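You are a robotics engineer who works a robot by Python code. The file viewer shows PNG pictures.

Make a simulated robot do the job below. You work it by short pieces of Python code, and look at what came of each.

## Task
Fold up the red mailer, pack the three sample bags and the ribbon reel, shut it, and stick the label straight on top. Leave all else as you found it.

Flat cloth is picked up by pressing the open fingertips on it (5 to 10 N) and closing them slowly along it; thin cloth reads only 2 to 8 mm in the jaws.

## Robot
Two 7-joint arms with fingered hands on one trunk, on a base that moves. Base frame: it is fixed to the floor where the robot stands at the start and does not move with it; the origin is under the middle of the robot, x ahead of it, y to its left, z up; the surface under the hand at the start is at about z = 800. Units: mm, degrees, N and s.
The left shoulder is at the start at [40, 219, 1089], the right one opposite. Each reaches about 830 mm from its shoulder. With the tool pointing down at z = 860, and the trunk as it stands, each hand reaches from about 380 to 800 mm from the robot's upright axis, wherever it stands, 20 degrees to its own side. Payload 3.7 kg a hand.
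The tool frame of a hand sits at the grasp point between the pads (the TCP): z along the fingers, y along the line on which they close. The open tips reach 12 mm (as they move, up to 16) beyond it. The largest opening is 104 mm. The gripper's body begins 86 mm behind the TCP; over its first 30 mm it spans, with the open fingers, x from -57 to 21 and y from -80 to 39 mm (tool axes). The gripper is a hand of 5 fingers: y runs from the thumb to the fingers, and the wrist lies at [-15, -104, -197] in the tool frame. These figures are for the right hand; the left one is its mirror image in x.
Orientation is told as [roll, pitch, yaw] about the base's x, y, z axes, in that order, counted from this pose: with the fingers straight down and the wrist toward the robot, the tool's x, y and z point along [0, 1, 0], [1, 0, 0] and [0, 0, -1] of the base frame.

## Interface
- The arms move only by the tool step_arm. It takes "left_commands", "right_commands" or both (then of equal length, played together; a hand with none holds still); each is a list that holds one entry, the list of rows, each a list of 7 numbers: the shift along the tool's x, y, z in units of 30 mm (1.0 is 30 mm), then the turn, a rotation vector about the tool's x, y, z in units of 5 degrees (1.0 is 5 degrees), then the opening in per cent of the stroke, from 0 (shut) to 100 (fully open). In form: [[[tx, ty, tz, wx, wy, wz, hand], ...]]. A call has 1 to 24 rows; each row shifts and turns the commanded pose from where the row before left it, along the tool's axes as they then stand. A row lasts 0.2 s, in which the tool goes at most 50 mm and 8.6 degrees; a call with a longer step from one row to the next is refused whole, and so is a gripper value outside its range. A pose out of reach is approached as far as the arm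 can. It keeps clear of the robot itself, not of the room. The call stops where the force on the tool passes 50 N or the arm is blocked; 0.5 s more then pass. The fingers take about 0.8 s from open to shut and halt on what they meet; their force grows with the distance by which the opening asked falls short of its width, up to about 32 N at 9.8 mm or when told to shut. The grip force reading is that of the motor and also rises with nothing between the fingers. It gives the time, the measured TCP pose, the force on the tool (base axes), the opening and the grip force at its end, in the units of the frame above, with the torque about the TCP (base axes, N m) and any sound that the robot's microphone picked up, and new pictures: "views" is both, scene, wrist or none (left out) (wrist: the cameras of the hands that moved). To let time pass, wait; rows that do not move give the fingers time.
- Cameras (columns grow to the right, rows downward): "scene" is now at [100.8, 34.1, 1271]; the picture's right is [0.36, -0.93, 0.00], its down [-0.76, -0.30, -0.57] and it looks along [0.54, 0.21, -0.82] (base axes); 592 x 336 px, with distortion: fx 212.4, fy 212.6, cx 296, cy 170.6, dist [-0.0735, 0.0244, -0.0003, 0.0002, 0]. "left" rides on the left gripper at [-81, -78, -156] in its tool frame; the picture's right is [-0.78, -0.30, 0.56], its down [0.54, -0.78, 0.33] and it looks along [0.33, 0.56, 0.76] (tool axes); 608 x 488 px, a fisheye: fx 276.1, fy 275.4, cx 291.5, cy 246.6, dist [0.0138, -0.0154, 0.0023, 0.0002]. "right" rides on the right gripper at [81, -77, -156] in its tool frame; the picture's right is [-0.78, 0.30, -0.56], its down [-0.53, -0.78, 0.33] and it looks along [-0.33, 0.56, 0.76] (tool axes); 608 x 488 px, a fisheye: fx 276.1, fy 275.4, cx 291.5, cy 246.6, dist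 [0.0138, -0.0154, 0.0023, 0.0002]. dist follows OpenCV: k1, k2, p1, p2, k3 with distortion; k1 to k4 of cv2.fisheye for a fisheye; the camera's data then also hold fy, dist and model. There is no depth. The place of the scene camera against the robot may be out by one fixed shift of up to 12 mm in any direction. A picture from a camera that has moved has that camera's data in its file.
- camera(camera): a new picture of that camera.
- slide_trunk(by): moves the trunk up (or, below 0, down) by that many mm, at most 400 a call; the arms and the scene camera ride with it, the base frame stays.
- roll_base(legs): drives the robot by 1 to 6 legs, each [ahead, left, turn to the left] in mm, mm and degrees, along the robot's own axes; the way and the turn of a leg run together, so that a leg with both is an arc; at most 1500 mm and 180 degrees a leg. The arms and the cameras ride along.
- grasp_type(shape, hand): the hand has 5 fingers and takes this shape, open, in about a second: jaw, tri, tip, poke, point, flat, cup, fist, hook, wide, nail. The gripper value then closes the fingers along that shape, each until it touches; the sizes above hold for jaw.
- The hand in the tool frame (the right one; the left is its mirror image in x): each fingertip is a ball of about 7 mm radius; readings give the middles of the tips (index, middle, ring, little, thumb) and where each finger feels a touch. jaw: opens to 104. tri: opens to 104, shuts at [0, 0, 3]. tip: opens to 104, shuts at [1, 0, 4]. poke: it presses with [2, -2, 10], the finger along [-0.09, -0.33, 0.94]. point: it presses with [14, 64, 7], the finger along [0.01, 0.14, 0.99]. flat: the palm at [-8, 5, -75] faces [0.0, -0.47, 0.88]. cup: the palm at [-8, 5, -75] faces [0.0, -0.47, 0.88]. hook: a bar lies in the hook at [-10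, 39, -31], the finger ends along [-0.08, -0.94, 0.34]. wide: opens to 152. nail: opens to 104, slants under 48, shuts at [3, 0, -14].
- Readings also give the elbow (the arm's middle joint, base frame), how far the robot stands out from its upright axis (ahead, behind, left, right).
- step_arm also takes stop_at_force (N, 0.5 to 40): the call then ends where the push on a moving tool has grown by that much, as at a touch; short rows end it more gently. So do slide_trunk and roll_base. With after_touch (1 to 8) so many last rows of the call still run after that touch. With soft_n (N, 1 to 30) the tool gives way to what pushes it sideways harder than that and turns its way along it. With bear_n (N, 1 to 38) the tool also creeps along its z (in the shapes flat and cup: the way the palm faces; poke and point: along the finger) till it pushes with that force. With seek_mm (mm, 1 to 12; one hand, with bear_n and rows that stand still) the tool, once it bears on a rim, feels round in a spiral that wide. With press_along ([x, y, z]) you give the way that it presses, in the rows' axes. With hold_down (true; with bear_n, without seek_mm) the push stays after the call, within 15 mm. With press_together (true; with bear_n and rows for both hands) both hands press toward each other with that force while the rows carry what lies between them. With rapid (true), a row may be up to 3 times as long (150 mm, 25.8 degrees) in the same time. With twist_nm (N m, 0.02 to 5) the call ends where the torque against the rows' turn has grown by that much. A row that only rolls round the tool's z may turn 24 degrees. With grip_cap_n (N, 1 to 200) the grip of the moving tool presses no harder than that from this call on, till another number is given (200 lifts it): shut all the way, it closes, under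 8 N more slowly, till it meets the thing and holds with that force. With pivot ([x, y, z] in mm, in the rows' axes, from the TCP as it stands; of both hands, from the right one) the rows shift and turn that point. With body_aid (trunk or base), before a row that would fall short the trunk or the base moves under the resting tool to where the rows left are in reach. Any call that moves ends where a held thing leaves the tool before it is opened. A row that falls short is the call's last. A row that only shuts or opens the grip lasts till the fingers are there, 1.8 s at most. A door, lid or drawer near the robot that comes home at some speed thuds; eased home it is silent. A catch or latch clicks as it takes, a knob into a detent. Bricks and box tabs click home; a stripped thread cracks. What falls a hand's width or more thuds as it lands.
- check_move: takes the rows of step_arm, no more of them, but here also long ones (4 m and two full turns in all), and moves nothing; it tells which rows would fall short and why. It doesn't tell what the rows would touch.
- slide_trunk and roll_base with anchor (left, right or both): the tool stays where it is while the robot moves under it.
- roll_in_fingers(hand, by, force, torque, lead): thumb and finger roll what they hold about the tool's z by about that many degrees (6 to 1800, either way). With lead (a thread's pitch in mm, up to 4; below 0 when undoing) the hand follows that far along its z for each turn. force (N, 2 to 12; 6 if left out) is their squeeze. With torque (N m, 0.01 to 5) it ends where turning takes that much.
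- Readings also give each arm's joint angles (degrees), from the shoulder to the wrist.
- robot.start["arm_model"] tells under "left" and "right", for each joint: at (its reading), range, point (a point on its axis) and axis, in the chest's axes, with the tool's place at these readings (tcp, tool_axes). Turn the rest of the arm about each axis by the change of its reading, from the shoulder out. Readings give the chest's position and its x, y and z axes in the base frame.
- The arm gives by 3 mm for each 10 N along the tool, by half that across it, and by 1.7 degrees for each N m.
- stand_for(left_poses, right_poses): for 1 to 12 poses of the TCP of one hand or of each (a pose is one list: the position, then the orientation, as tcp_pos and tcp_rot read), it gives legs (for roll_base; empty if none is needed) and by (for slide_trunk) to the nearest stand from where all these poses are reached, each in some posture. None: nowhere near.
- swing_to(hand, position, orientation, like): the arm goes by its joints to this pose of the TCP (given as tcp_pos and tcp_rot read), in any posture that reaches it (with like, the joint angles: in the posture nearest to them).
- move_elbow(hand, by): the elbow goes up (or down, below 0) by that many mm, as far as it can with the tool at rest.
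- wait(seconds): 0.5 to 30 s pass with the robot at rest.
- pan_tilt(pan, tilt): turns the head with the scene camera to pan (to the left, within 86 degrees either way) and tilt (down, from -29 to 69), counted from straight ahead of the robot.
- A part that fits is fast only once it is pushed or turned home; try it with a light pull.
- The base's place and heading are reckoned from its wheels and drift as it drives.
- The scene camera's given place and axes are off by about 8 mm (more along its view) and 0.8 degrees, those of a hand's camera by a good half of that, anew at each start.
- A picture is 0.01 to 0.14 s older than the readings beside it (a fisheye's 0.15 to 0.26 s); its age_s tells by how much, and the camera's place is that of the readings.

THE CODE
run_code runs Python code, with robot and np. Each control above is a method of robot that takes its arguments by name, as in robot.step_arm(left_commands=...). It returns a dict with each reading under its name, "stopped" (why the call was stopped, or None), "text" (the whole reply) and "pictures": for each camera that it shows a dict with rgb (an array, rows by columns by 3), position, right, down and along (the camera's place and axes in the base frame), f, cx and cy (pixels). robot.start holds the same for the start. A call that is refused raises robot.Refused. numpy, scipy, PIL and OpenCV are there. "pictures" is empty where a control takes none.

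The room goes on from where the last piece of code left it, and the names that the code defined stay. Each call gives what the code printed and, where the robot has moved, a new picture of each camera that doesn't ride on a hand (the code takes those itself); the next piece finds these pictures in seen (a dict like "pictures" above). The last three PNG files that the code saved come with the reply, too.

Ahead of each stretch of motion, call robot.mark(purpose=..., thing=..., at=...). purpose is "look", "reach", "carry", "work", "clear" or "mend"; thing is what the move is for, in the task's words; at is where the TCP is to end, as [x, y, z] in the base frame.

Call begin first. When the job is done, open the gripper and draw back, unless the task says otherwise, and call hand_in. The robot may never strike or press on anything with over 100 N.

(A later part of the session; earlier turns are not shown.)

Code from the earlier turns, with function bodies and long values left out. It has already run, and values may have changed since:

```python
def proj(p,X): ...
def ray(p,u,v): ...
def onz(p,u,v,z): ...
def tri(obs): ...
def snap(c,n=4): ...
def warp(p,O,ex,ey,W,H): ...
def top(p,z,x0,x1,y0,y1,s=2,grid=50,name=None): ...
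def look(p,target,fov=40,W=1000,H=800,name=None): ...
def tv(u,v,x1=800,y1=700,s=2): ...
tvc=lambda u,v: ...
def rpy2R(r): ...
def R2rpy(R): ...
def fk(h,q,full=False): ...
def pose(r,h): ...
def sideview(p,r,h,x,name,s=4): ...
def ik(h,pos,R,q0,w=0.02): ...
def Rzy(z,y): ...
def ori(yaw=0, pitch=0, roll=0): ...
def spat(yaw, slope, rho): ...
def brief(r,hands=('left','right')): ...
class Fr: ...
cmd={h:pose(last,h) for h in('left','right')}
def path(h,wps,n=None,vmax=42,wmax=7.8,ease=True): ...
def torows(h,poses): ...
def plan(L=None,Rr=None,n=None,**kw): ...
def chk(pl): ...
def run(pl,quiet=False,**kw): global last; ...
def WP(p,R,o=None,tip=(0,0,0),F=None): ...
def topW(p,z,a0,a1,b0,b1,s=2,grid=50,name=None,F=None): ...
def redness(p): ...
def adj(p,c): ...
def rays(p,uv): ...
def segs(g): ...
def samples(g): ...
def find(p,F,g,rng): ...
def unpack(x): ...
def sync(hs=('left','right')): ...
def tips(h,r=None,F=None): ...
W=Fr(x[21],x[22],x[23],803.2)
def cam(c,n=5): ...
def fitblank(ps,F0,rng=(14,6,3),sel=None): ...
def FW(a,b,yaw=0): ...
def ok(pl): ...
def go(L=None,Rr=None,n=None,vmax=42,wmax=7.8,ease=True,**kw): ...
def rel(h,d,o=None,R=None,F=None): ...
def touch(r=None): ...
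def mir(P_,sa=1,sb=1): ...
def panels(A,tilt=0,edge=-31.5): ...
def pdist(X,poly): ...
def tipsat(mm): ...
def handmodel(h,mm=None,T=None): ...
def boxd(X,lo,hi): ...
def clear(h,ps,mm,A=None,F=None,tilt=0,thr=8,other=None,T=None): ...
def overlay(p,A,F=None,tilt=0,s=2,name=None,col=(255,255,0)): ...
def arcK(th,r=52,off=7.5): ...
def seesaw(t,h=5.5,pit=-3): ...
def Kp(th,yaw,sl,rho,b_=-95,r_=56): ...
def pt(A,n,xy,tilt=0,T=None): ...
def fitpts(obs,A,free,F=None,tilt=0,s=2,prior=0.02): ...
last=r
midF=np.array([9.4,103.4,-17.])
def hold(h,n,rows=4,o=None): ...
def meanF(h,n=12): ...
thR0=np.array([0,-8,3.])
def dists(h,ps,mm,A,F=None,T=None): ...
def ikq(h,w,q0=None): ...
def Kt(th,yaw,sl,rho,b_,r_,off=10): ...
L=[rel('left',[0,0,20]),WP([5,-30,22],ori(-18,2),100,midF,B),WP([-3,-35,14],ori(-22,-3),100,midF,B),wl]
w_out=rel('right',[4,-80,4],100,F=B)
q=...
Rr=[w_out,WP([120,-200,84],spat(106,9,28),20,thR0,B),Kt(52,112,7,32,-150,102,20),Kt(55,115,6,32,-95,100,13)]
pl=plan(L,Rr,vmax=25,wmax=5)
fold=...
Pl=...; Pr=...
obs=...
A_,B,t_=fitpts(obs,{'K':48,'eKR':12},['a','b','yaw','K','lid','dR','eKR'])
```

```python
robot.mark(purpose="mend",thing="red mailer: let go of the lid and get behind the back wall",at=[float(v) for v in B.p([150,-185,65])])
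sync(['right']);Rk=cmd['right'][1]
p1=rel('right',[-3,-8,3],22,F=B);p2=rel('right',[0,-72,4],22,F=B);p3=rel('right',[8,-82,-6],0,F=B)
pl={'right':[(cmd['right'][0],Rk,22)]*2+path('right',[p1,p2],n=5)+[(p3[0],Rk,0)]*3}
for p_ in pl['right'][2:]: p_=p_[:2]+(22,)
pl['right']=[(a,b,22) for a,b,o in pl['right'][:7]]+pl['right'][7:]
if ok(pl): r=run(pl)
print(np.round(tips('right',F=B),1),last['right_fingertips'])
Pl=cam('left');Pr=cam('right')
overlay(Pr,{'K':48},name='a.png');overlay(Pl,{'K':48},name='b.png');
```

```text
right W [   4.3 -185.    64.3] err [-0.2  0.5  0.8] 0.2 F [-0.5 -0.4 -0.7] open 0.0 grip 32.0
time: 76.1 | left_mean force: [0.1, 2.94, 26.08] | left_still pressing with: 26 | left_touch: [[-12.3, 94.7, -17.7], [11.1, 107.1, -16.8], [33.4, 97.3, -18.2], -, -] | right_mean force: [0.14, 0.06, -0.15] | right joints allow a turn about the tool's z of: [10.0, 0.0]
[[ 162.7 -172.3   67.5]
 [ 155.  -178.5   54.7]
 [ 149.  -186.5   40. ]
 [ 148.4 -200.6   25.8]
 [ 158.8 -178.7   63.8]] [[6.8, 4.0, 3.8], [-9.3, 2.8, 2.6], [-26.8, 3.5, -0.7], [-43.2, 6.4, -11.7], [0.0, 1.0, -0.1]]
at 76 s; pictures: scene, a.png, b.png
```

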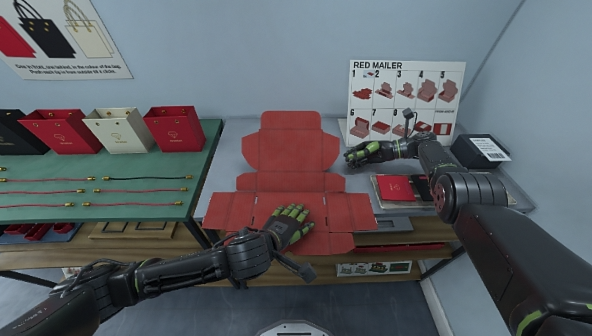

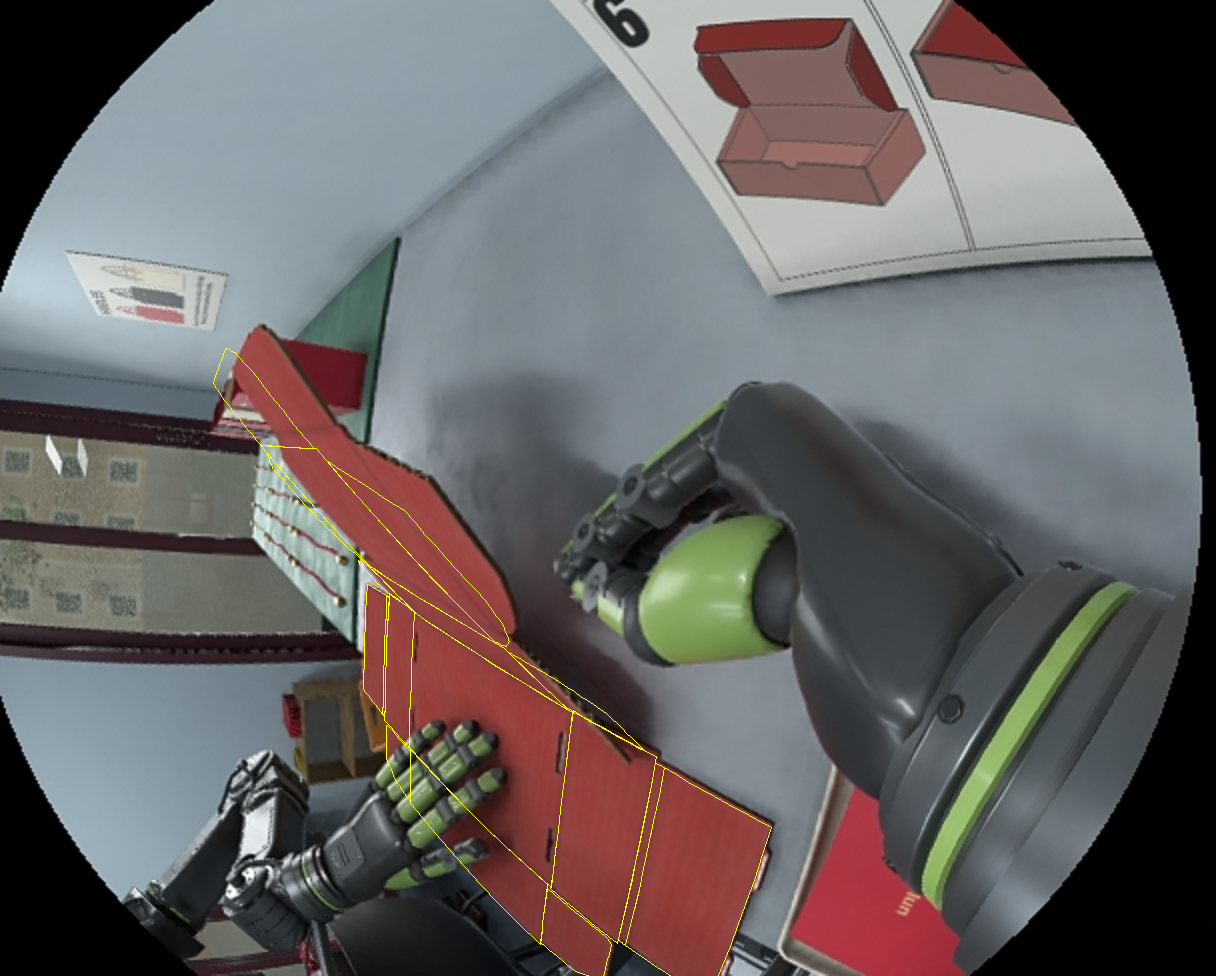

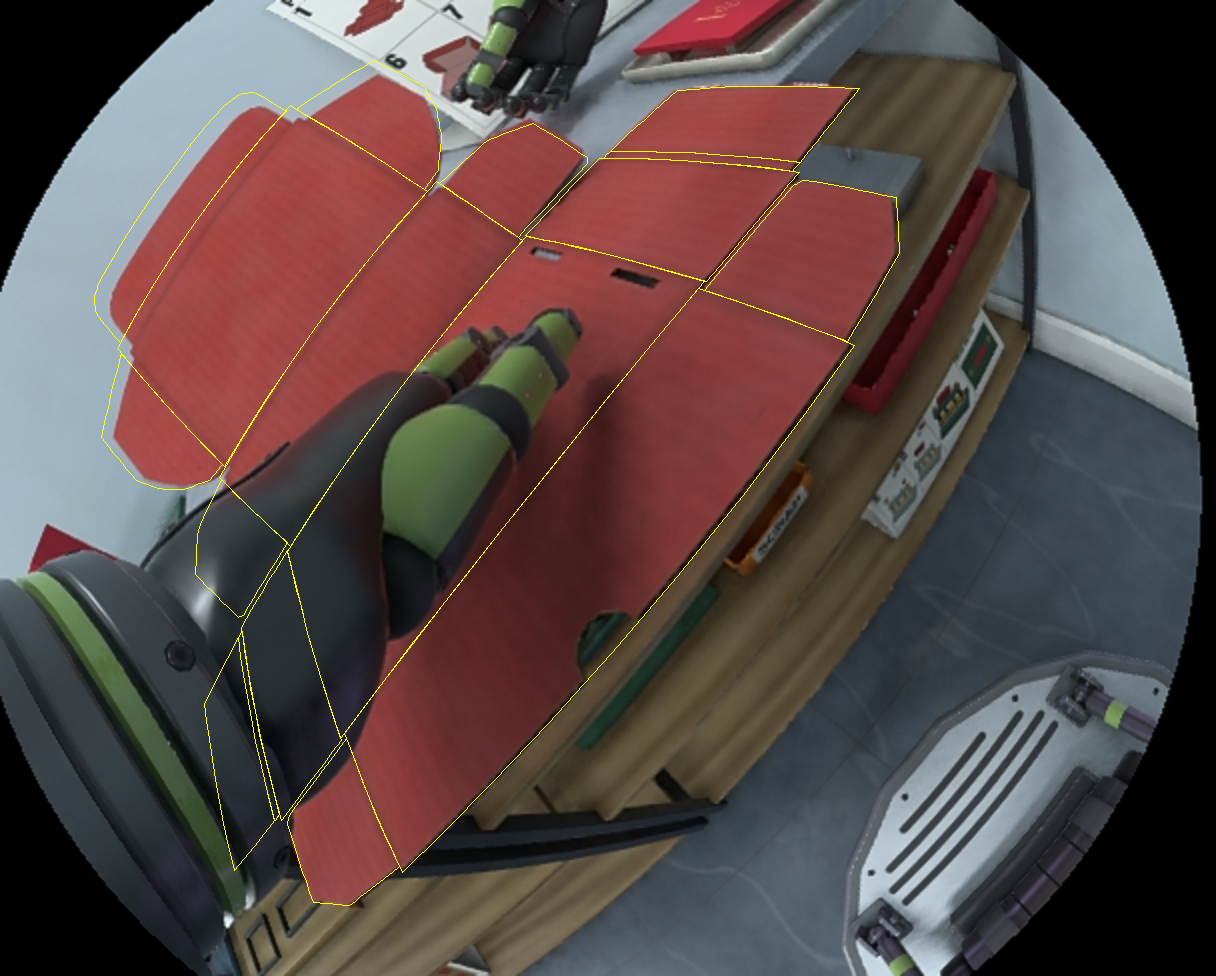

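```python
thR0=np.array([0,-2,2.])
robot.mark(purpose="work",thing="red mailer: overfold the back wall",at=[float(v) for v in Kt(158,122,50,-42,-60,56)[0]])
fold=[Kt(46,114,6,32,-125,105,18),Kt(55,117,6,30,-95,100,13),Kt(72,124,10,22,-86,84),Kt(88,131,22,10,-72,60)]
r=go(None,fold,vmax=14,wmax=3.5)
print(np.round(tips('right',F=B),1))
Pl=cam('left');Pr=cam('right')
overlay(Pr,{'K':88},name='a.png');overlay(Pl,{'K':88},name='b.png');
```

```text
right W [-68.4 -76.1  60.1] err [ 0.1 -0.5  0.9] 0.1 F [ 1.9 -0.5 -0.7] open 0.0 grip 31.5
time: 80.8 | left_still pressing with: 26 | left_touch: [-, [10.8, 107.0, -17.1], [32.4, 96.9, -19.1], -, -] | right joints allow a turn about the tool's z of: [100.0, -30.0]
[[ 81.6 -65.   64.3]
 [ 82.5 -71.4  50.3]
 [ 87.7 -81.6  35.3]
 [ 98.4 -94.   24. ]
 [ 82.4 -72.2  60. ]]
at 81 s; pictures: scene, a.png, b.png
```

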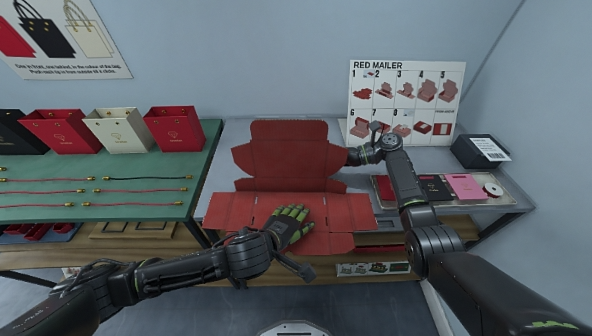

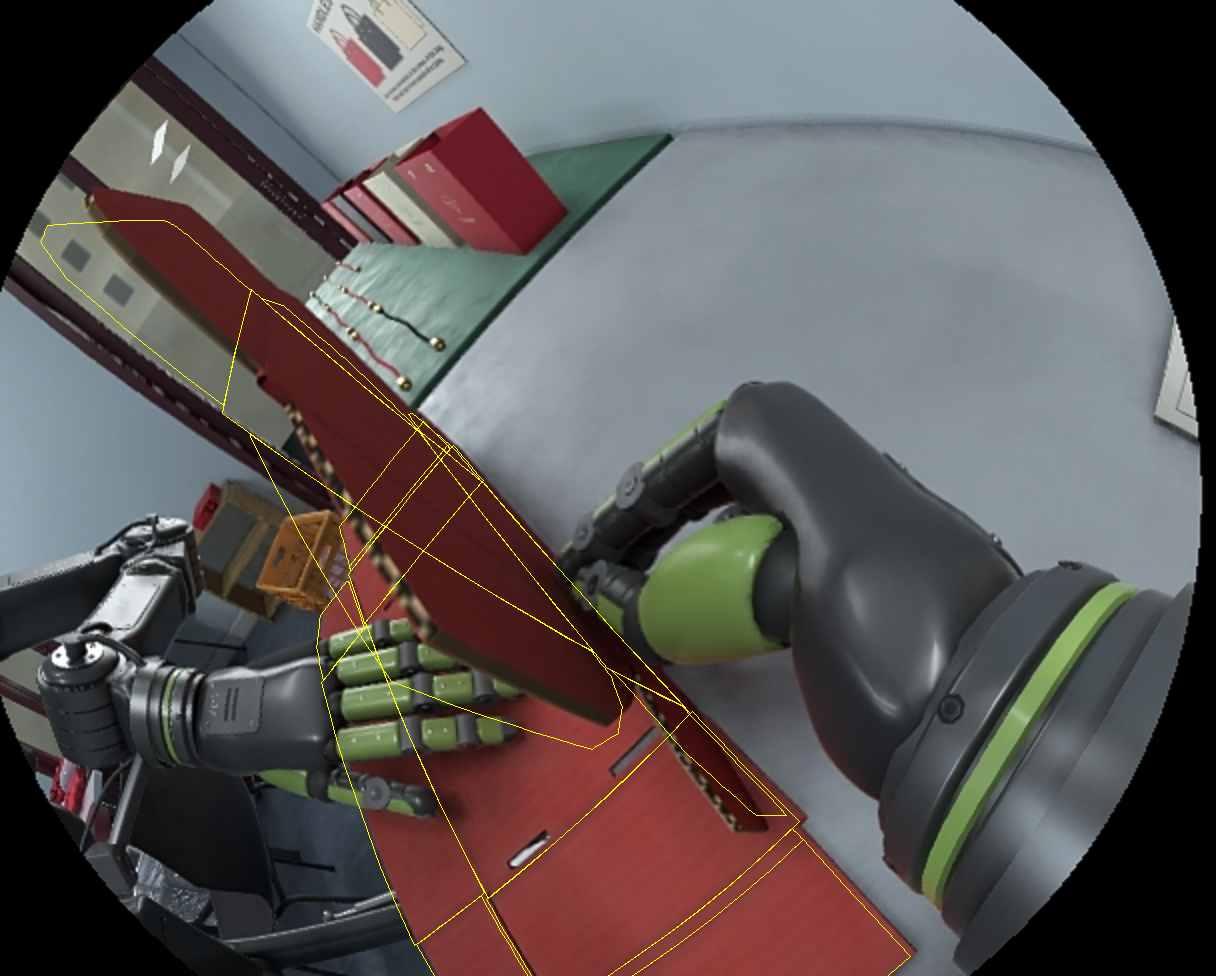

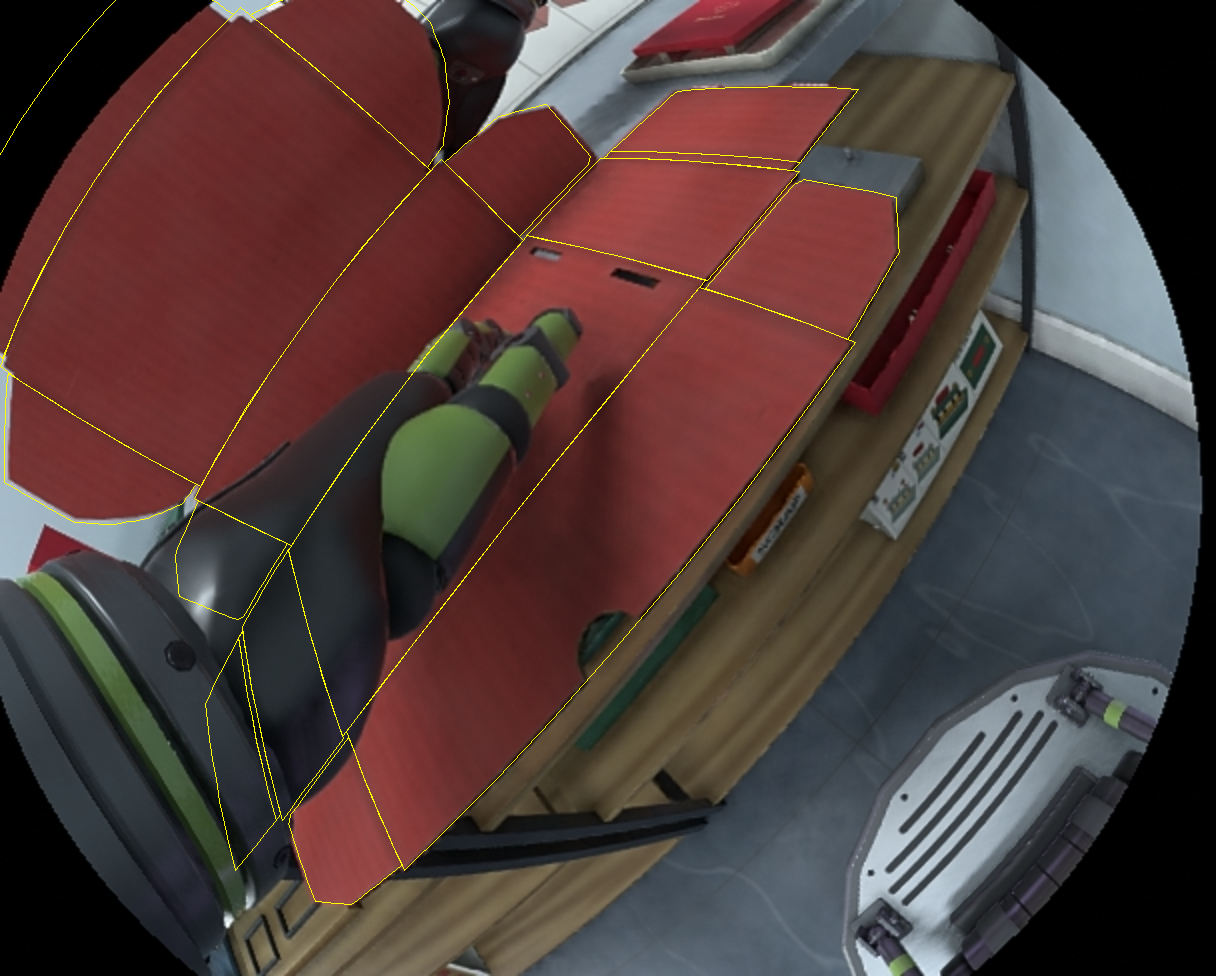

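```python
r=go(None,[Kt(105,131,34,0,-65,56,9),Kt(130,130,43,-18,-60,56,8)],vmax=9,wmax=3.5)
print(np.round(tips('right',F=B),1))
Pl=cam('left');Pr=cam('right')
overlay(Pr,{'K':126},name='a.png');overlay(Pl,{'K':126},name='b.png');
```

```text
right W [-111.3  -60.    49.2] err [-0.7  1.4  0.1] 0.3 F [ 2.1 -0.9  2.6] open 0.0 grip 13.3
time: 84.1 | left_still pressing with: 26 | left_touch: [-, [10.6, 106.9, -17.3], [33.5, 97.1, -17.4], -, -] | right joints allow a turn about the tool's z of: [170.0, -50.0]
[[ 32.6 -52.2  51.6]
 [ 46.2 -56.9  39.5]
 [ 57.9 -63.9  31.8]
 [ 75.5 -72.8  30. ]
 [ 39.3 -59.5  46.2]]
at 84 s; pictures: scene, a.png, b.png
```

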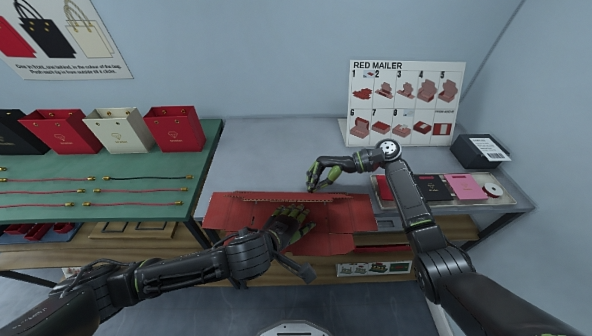

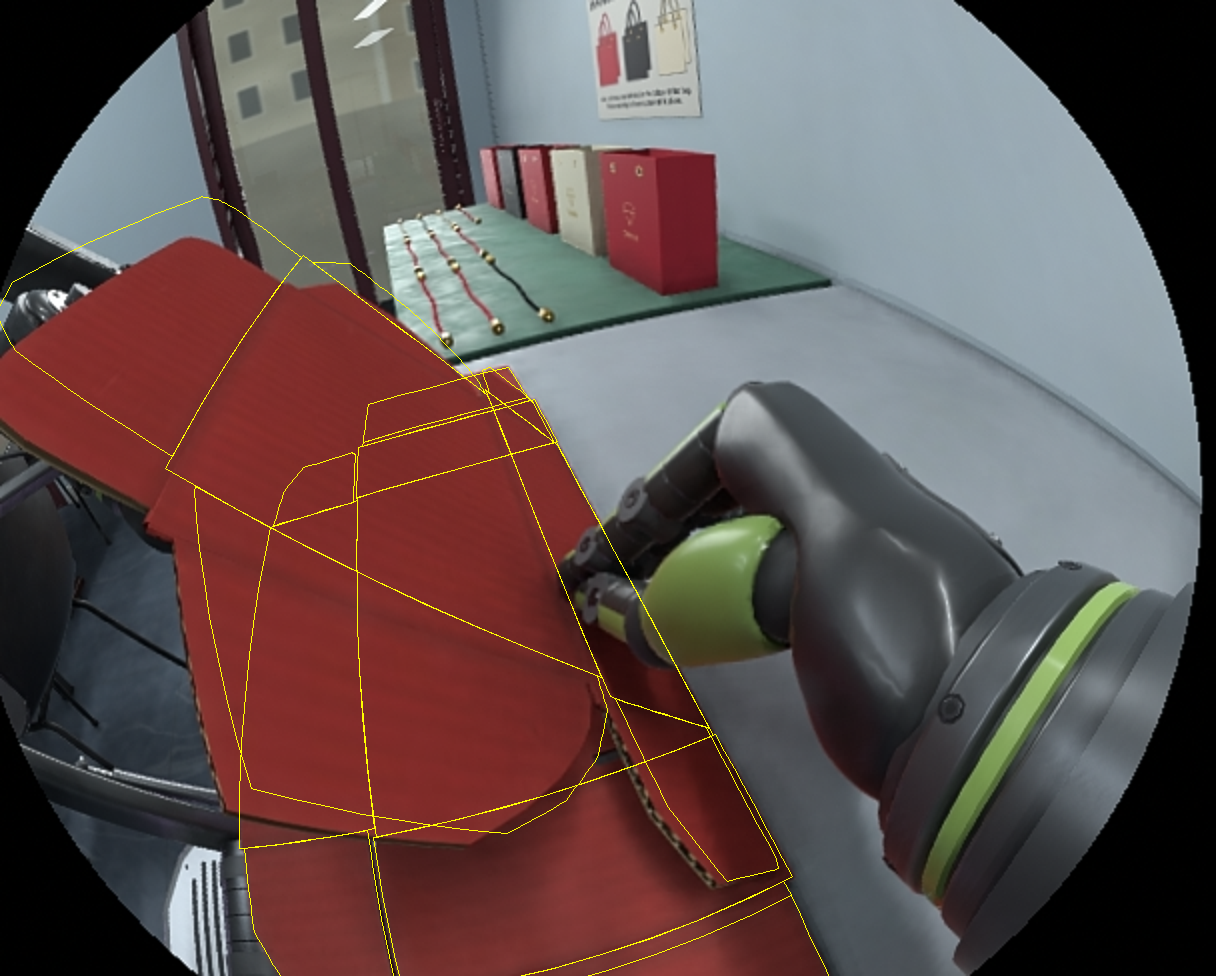

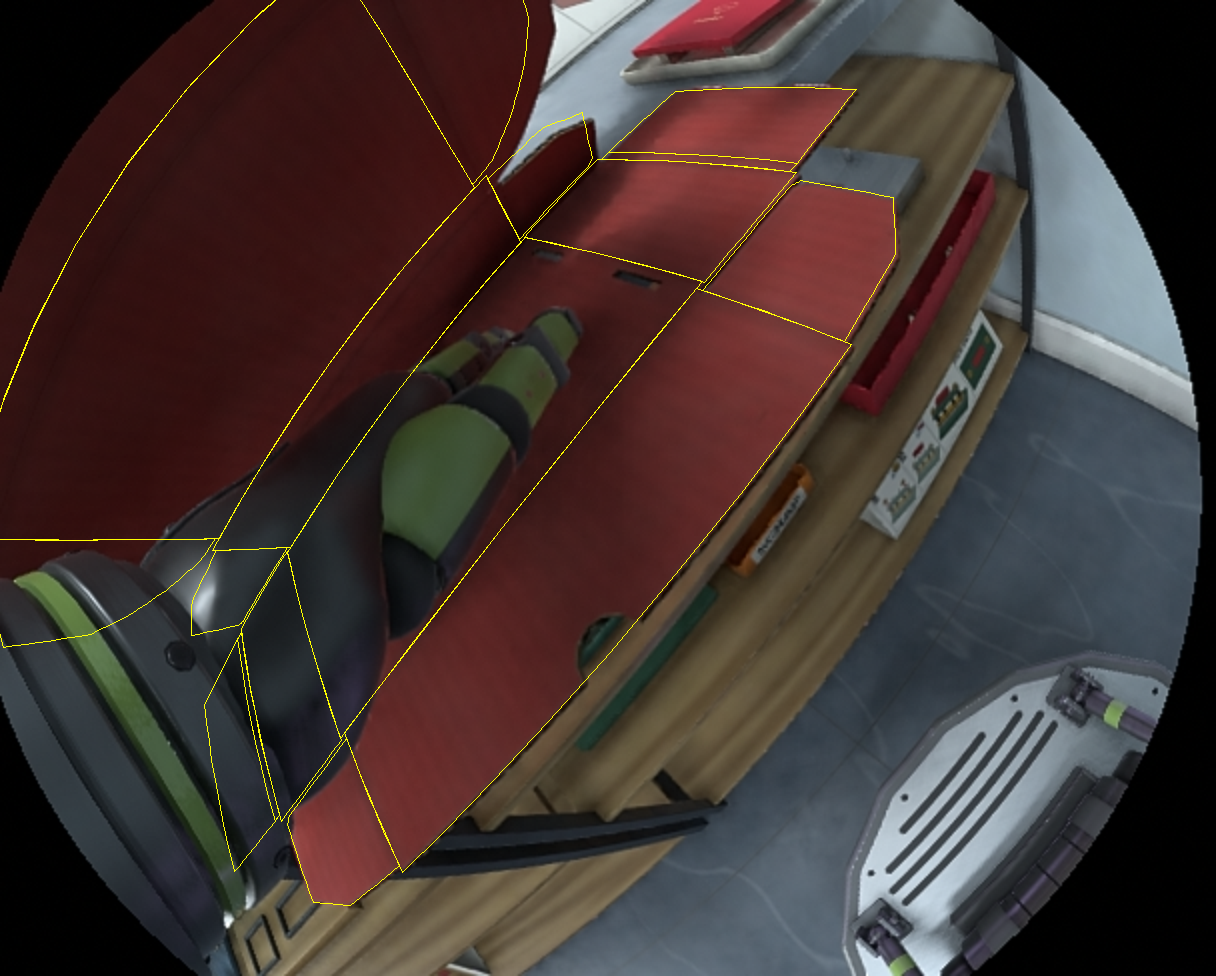

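```python
w=Kt(142,128,46,-27,-60,56,8)
r=run({'right':path('right',[w],n=3)+[w]*4})
Pl=cam('left');Pr=cam('right')
overlay(Pr,{'K':144},name='c.png')
robot.mark(purpose="clear",thing="red mailer: back wall",at=[float(v) for v in Kt(70,124,16,15,-110,66,18)[0]])
r=go(None,[Kt(120,130,40,-12,-60,56,9),Kt(100,131,31,2,-66,57,11),Kt(80,129,22,10,-78,62,16)],vmax=14,wmax=5)
print(np.round(tips('right',F=B),1))
Pl=cam('left');Pr=cam('right')
overlay(Pr,{'K':85},name='a.png');overlay(Pl,{'K':85},name='b.png');
```

```text
right W [-118.1  -60.4   43.7] err [2.1 0.5 1.6] 0.7 F [ 4.  -2.   6.2] open 0.0 grip 8.9
time: 86.0 | left_mean force: [-1.17, 2.29, 26.36] | left_still pressing with: 26 | left_touch: [-, [11.4, 106.1, -15.8], [33.1, 96.4, -17.7], -, -] | right_mean force: [4.93, -0.67, 6.21] | right joints allow a turn about the tool's z of: [190.0, -50.0]
right W [-53.9 -80.   57. ] err [ 0.4  2.2 -0.9] 0.6 F [-0.1  0.2 -0.4] open 0.0 grip 11.0
time: 88.9 | left_still pressing with: 26 | left_touch: [-, [10.8, 107.2, -17.5], [33.5, 96.1, -18.9], -, -] | right joints allow a turn about the tool's z of: [90.0, -20.0]
[[ 94.4 -71.3  61.6]
 [ 98.5 -75.5  43.5]
 [101.2 -84.1  31.7]
 [113.  -97.9  21.9]
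 [ 95.7 -77.3  53.2]]
at 89 s; pictures: scene, c.png, a.png, b.png
```

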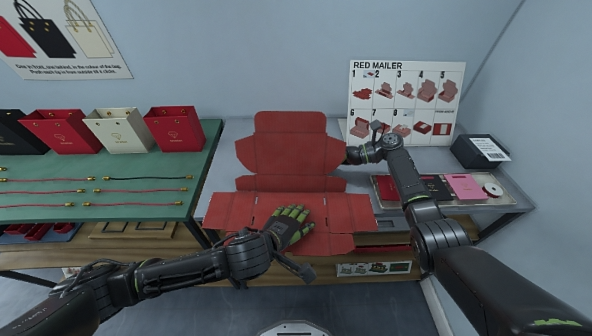

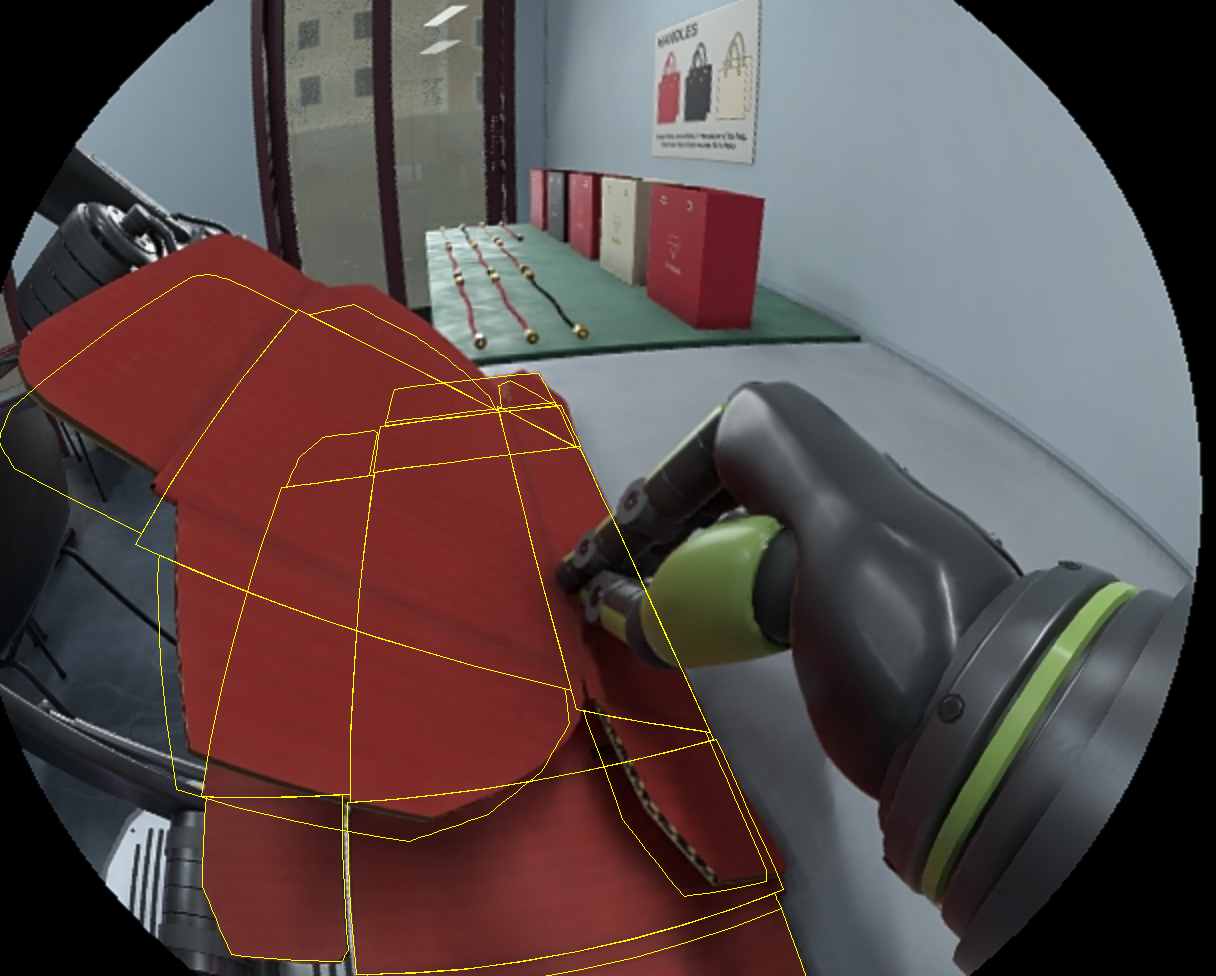

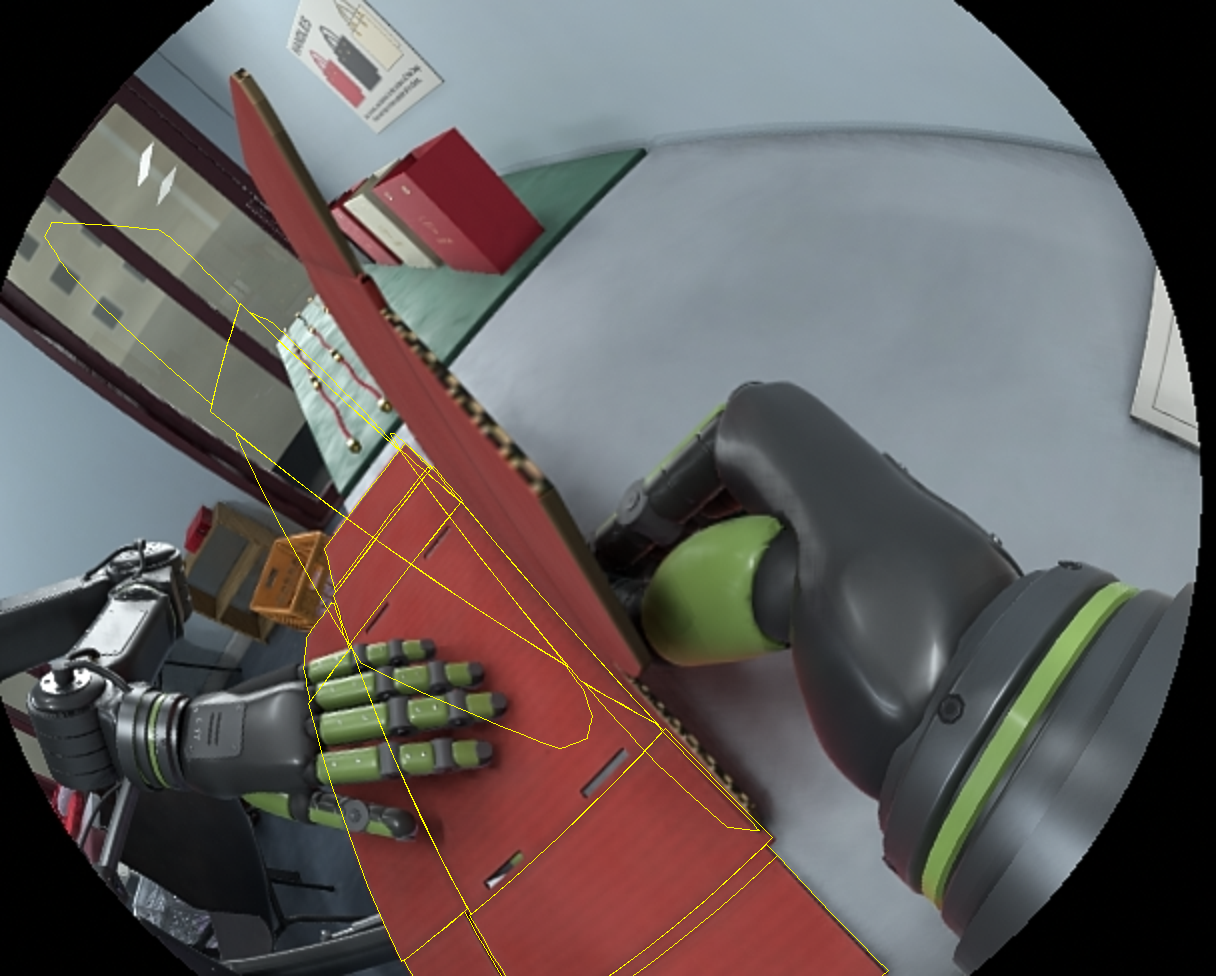

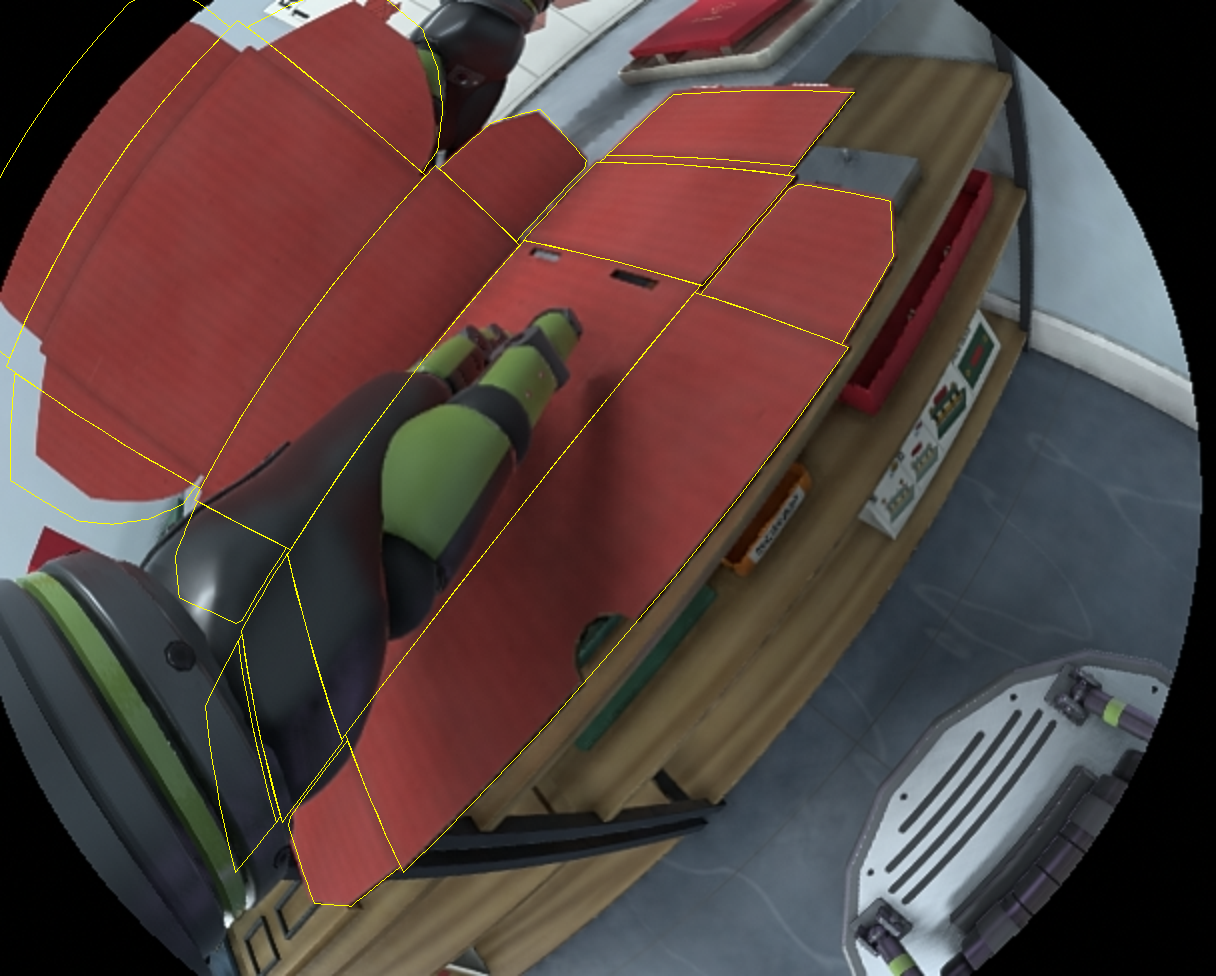

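```python
obs=[(Pl,'F',(-129.5,-105),848,345),(Pl,'F',(-129.5,105),401,870),(Pl,'iR',(61,-239),674,91),(Pl,'iR',(-61,-239),853,91),(Pl,'base',(49,-101.5),531,252),(Pl,'base',(-49,-101.5),655,283),(Pl,'lid',(131,-97.5),424,176),(Pl,'lid',(259,97.5),41,349),(Pl,'dL',(233,152),37,454),(Pl,'eKR',(111.5,-167),539,111),(Pl,'lid',(131,97.5),202,476),(Pl,'lid',(259,-97.5),250,46),
(Pr,'lid',(259,-97.5),365,277),(Pr,'dR',(233,-152),543,488),(Pr,'tuck',(313,-84),240,73),(Pr,'base',(49,-101.5),623,751),(Pr,'base',(21.5,-101.5),584,794),(Pr,'base',(-49,-101.5),487,886),(Pr,'base',(49,101.5),447,529),(Pr,'iR',(61,-239),890,968)]
A_,B,t_=fitpts(obs,{'K':68,'eKR':5},['a','b','yaw','K','lid','dR','eKR'])
A=dict(A_)
FLAT=[[-11,96,-22],[9.4,103.4,-17],[31.9,94.6,-20.8],[53,72,-32],[-40,55,-44]]
def arcF(th,r=52,off=7.5): 
    a,z=arcK(th,r,off);return -a,z
def Fp(th,yaw,pit,b_=25,r_=52,off=8,roll=0):
    a,z=arcF(th,r_,off);return WP([a,b_,z],ori(yaw,pit,roll),100,midF,B)
for D_,dz in((0,0),(0,85),(110,0)):
    Rc=np.array(last['chest axes']).T;cp=np.array(last['chest position'])+W.R@np.array([-D_,0,dz]);print(D_,dz)
    for w in(WP([-145,25,-14],ori(-40,-15),100,midF,B),Fp(0,-40,-15),Fp(90,-40,-5),Fp(135,-35,10)):
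        q,e,er=ik('left',Rc.T@(w[0]-cp),Rc.T@w[1],np.array(last['left_joint angles']));Pj=fk('left',q,True)[2];print('  ',np.round(q),round(e,1),np.round(Pj[3]),np.round(Pj[5]))
print(last['left_joint angles'],last['trunk travel left (down, up)'])
```

```text
{'a': -146.7, 'b': -1.1, 'yaw': -2.1, 'K': 74.4, 'lid': -1.5, 'dR': 2.4, 'eKR': 4.4} res [0.2 1.  1.3 0.5 0.1 2.1 1.9 1.5 1.9 0.9 0.7 1.3 2.2 5.1 7.6 2.  0.2 0.4
 1.8 1.7]
0 0
   [ 12.  61. -83. 140. -27. -47.  64.] 0.0 [  78.  484. -166.] [ 119.  201. -234.]
   [ 16.  60. -80. 139. -19. -46.  61.] 0.0 [  90.  482. -166.] [ 145.  201. -229.]
   [ 32.  55. -66. 143.  27. -64.  40.] 12.4 [ 150.  467. -159.] [ 226.  185. -133.]
   [ 44.  42. -62. 137.  43. -89.  43.] 0.0 [ 219.  414. -170.] [275. 139. -85.]
0 85
   [  7.  54. -82. 122. -39. -38.  74.] 0.0 [  66.  463. -197.] [ 119.  201. -319.]
   [  9.  54. -78. 122. -32. -36.  68.] 0.0 [  74.  461. -199.] [ 145.  201. -314.]
   [ 28.  55. -78. 134.   7. -53.  48.] 0.0 [ 135.  465. -172.] [ 208.  184. -212.]
   [ 37.  43. -71. 129.  31. -76.  42.] 0.0 [ 191.  420. -190.] [ 275.  139. -170.]
110 0
   [ 26.  56. -75. 128.  -1. -39.  53.] 0.0 [ 127.  471. -168.] [ 229.  203. -234.]
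   [ 30.  55. -75. 125.   6. -38.  49.] 0.0 [ 142.  466. -166.] [ 255.  203. -229.]
   [ 43.  51. -65. 127.  39. -59.  32.] 0.0 [ 193.  451. -148.] [ 318.  186. -127.]
   [ 49.  36. -57. 115.  50. -84.  28.] 0.0 [ 249.  389. -164.] [385. 141. -85.]
[32.7, 29.2, -72.3, 125.6, 6.9, -79.5, 56.6] [-382.0, 89.0]
at 89 s; pictures: none, as the robot has not moved
```

```python
robot.mark(purpose="reach",thing="red mailer: right hand to the base, left under the front wall",at=[float(v) for v in B.p([8,-40,12])])
r=robot.slide_trunk(by=80,anchor='both');last=r;brief(r);sync()
holdR=lambda z,o=18: WP([10,-40,z],ori(90,-8),o,F=B)
Rr=[rel('right',[22,-95,22],0,F=B),WP([75,-200,105],spat(115,45,-25),5,F=B),WP([20,-120,80],ori(90,-20),15,F=B),holdR(30),holdR(19)]
L=[rel('left',[0,0,32]),WP([-70,0,42],ori(-30,-6),100,midF,B),WP([-150,25,22],ori(-40,-12),100,midF,B),WP([-156,25,-12],ori(-40,-15),100,midF,B)]
pl=plan(L,Rr,vmax=32,wmax=6)
for p_,l_ in zip(pl['right'],pl['left']): print(clear('right',p_,p_[2],A,thr=6),'|',clear('left',l_,0,A,thr=6,T=FLAT))
print(ok(pl))
```

```text
t 91.2 stopped None
  left pos [199.8, 472.9, 775.6] rot [-1.1, -5.2, -19.6] F [-4.3, 4.0, 27.9] open 95.9 grip 0.0
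  right pos [389.6, 410.4, 859.5] rot [68.1, 9.1, 39.2] F [0.4, -0.3, 0.0] open 0.0 grip 4.8
K:thb -0, lid:thb -0, eKR:thb 3, dR:thbP -2 | table:mid -0, base:mid -3
 | 
 | 
 | 
 | 
 | 
 | 
 | 
 | 
 | 
 | 
 | 
 | 
 | 
 | 
 | 
 | 
dR:litP 3 | 
 | 
 | 
 | 
 | 
 | 
 | 
 | 
 | 
CHECK: right hand would fall short: row 2, 3 (row 2: joint 4 at its end (1 is at the shoulder); short by 24.0 mm and 0.0 degrees; another posture of the arm reaches the last pose; with body_aid the robot looks for a place from which the rows are in reach)
left fingertips at the last pose, as now bent (base frame): [[112.0, 484.0, 805.0], [136.0, 495.0, 801.0], [140.0, 519.0, 802.0], [134.0, 551.0, 810.0], [61.0, 486.0, 822.0]]
right fingertips at the last pose, as now bent (base frame): [[299.0, 424.0, 851.0], [316.0, 433.0, 850.0], [333.0, 427.0, 854.0], [347.0, 428.0, 866.0], [309.0, 426.0, 853.0]]
False
at 92 s; pictures: scene
```

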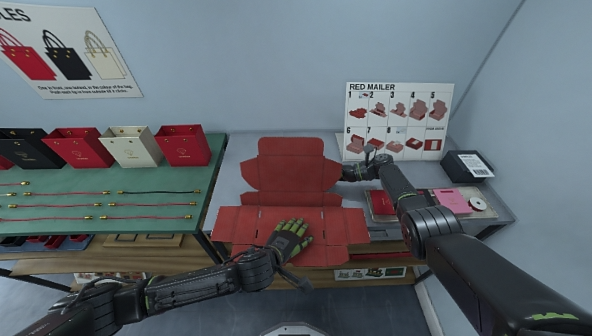

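```python
Rr=[WP([102,-135,58],spat(119,26,8),0,thR0,B),WP([98,-188,78],spat(110,38,-10),0,thR0,B),WP([55,-188,108],spat(100,58,-50),8,F=B),WP([12,-110,78],ori(90,-16),16,F=B),holdR(30),holdR(19)]
pl=plan(L,Rr,vmax=34,wmax=7.5)
print([clear('right',p_,p_[2],A,thr=4) for p_ in pl['right']],len(pl['right']))
if ok(pl):
    r=run(pl);print(np.round(tips('left',F=B),1),np.round(tips('right',F=B),1))
    Pl=cam('left');Pr=cam('right')
    overlay(Pr,A,name='a.png');overlay(Pl,A,name='b.png');
```

```text
['K:thb -1, lid:thb -1, eKR:thb 2, dR:thb -4', '', '', '', '', '', '', '', '', '', '', '', '', '', '', '', '', '', '', '', ''] 21
left W [-386.    90.8  -54.1] err [-7.1  4.2  1.1] 6.7 F [ 0.9 -0.4  0.3] open 95.9 grip 0.0
right W [-140.5  -39.9   20. ] err [-2.3  1.5  1. ] 0.2 F [-0.2 -0.6  0. ] open 19.0 grip 0.0
time: 99.8 | left joints allow a turn about the tool's z of: [70.0, -130.0] | right joints allow a turn about the tool's z of: [90.0, -130.0] | heard: thud
[[-179.8   15.8  -14.9]
 [-156.7   27.5  -19.7]
 [-149.4   50.3  -17.2]
 [-153.5   82.3   -9.2]
 [-229.7   21.6    1.5]] [[  1.1 -22.1  18.5]
 [ 18.1 -22.5  18.6]
 [ 36.3 -20.7  22.3]
 [ 49.4 -21.2  34.2]
 [  8.7 -54.4  14.9]]
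at 100 s; pictures: scene, a.png, b.png
```

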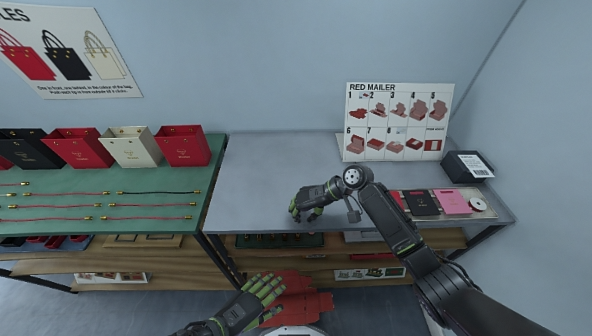

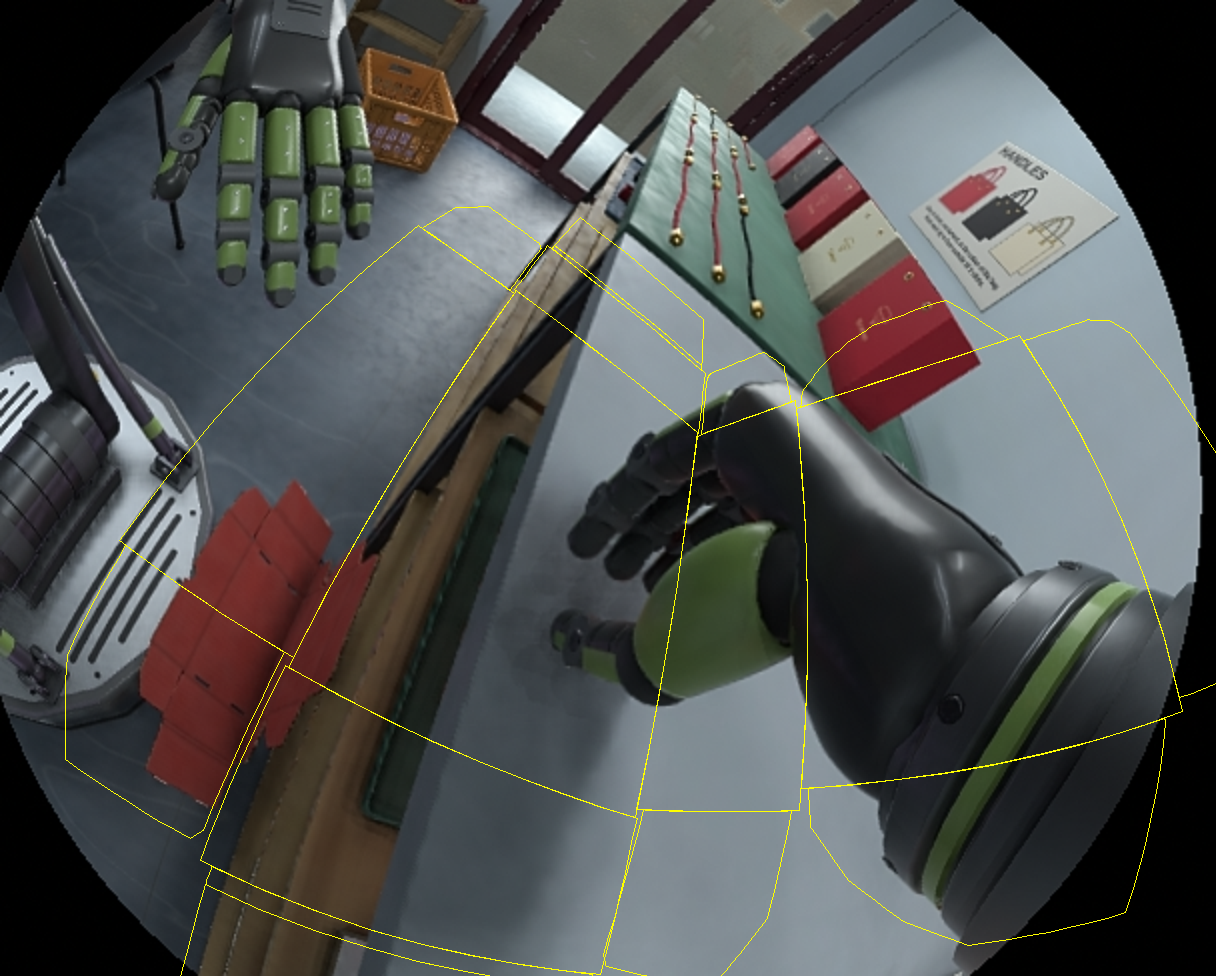

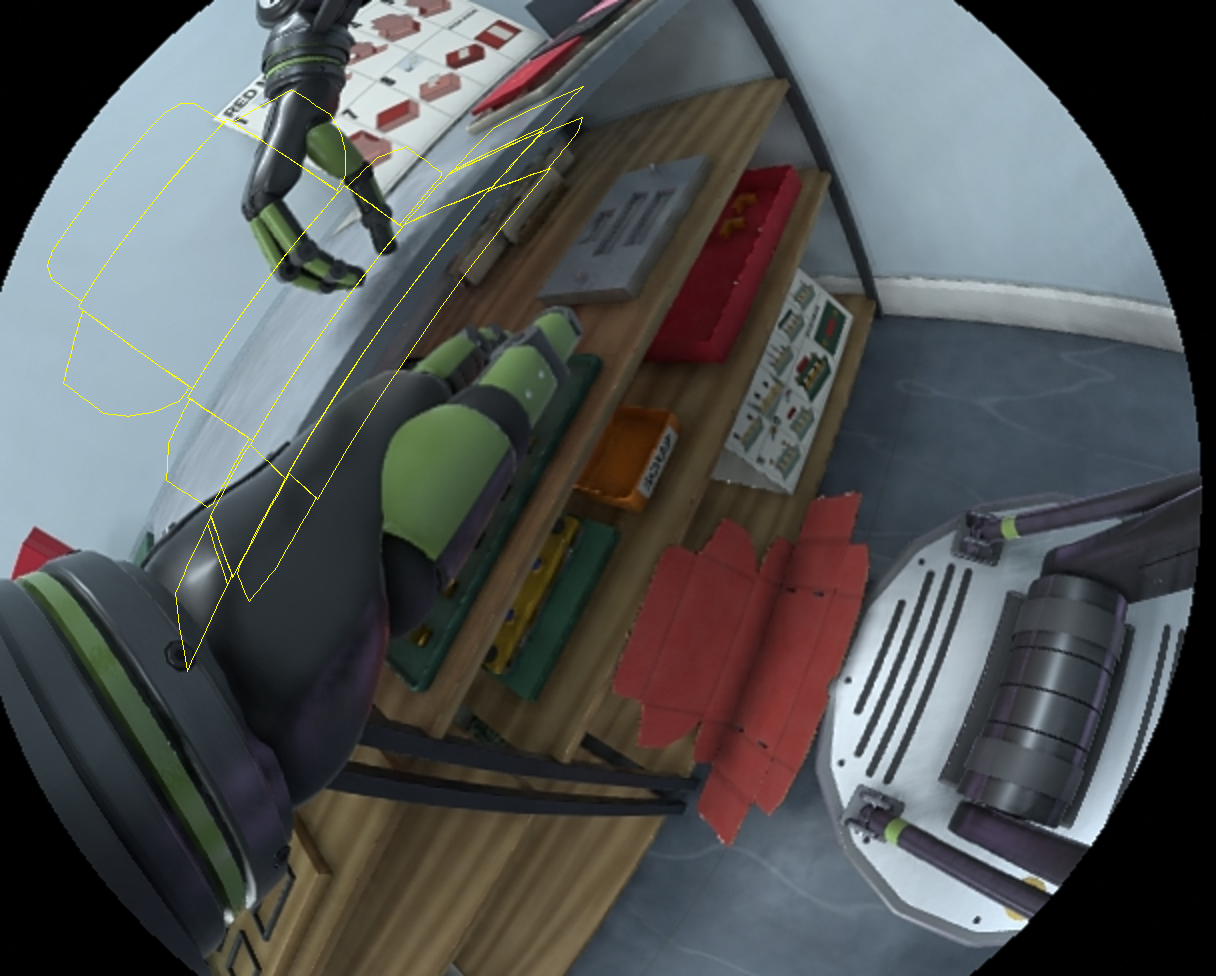

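```python
Ps=cam('scene',8);Pl=cam('left',8);Pr=cam('right',8)
c0=W.p([-250,0,-720])
Vl=look(Pl,c0,50,1100,900,'a.png');Vr=look(Pr,c0,45,1100,900,'b.png');Vs=look(Ps,c0,40,1100,900,'c.png')
print(last['text'])
```

```text
time: 99.8
left_tcp_pos: [42.3, 546.3, 749.1]
left_tcp_rot: [-1.8, -8.5, -35.7]
left_ft_force: [0.9, -0.3, 0.3]
left_ft_torque: [0.0, -0.01, -0.03]
left_opening: 95.9
left_grip_force: 0.0
left_shape: flat
left_fingertips: [[-12.8, 96.0, -24.9], [11.1, 105.5, -19.4], [33.2, 97.1, -23.9], [54.9, 74.9, -35.9], [-40.8, 56.7, -46.5]]
left_joint angles: [7.6, 54.8, -81.9, 127.5, -25.8, -43.3, 63.5]
left_elbow: [-124.5, 908.0, 1027.7]
right_tcp_pos: [300.0, 441.7, 823.2]
right_tcp_rot: [-0.1, -7.9, 94.0]
right_ft_force: [-0.1, -0.6, 0.0]
right_ft_torque: [0.03, 0.0, 0.01]
right_opening: 19.0
right_grip_force: 0.0
right_shape: jaw
right_fingertips: [[6.5, 16.1, 3.7], [-10.5, 15.7, 3.6], [-28.7, 17.9, 0.2], [-41.8, 19.0, -11.6], [-1.0, -16.4, 2.9]]
right_joint angles: [28.6, 14.7, -29.8, 83.5, 65.5, -79.5, -61.5]
right_elbow: [73.7, 164.6, 962.8]
left joints allow a turn about the tool's z of: [70.0, -130.0]
right joints allow a turn about the tool's z of: [90.0, -130.0]
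trunk travel left (down, up): [-462.0, 9.0]
robot x, y, heading: [-152.7, 432.3, 4.8]
stands out: [516.0, 297.0, 533.0, 362.0]
chest position: [-153.6, 436.5, 1224.5]
chest axes: [[0.9964, 0.0844, -0.0011], [-0.0844, 0.9964, -0.0007], [0.0011, 0.0008, 1.0]]
head pan, tilt: [0.0, 48.0]
heard: thud
at 100 s; pictures: a.png, b.png, c.png
```

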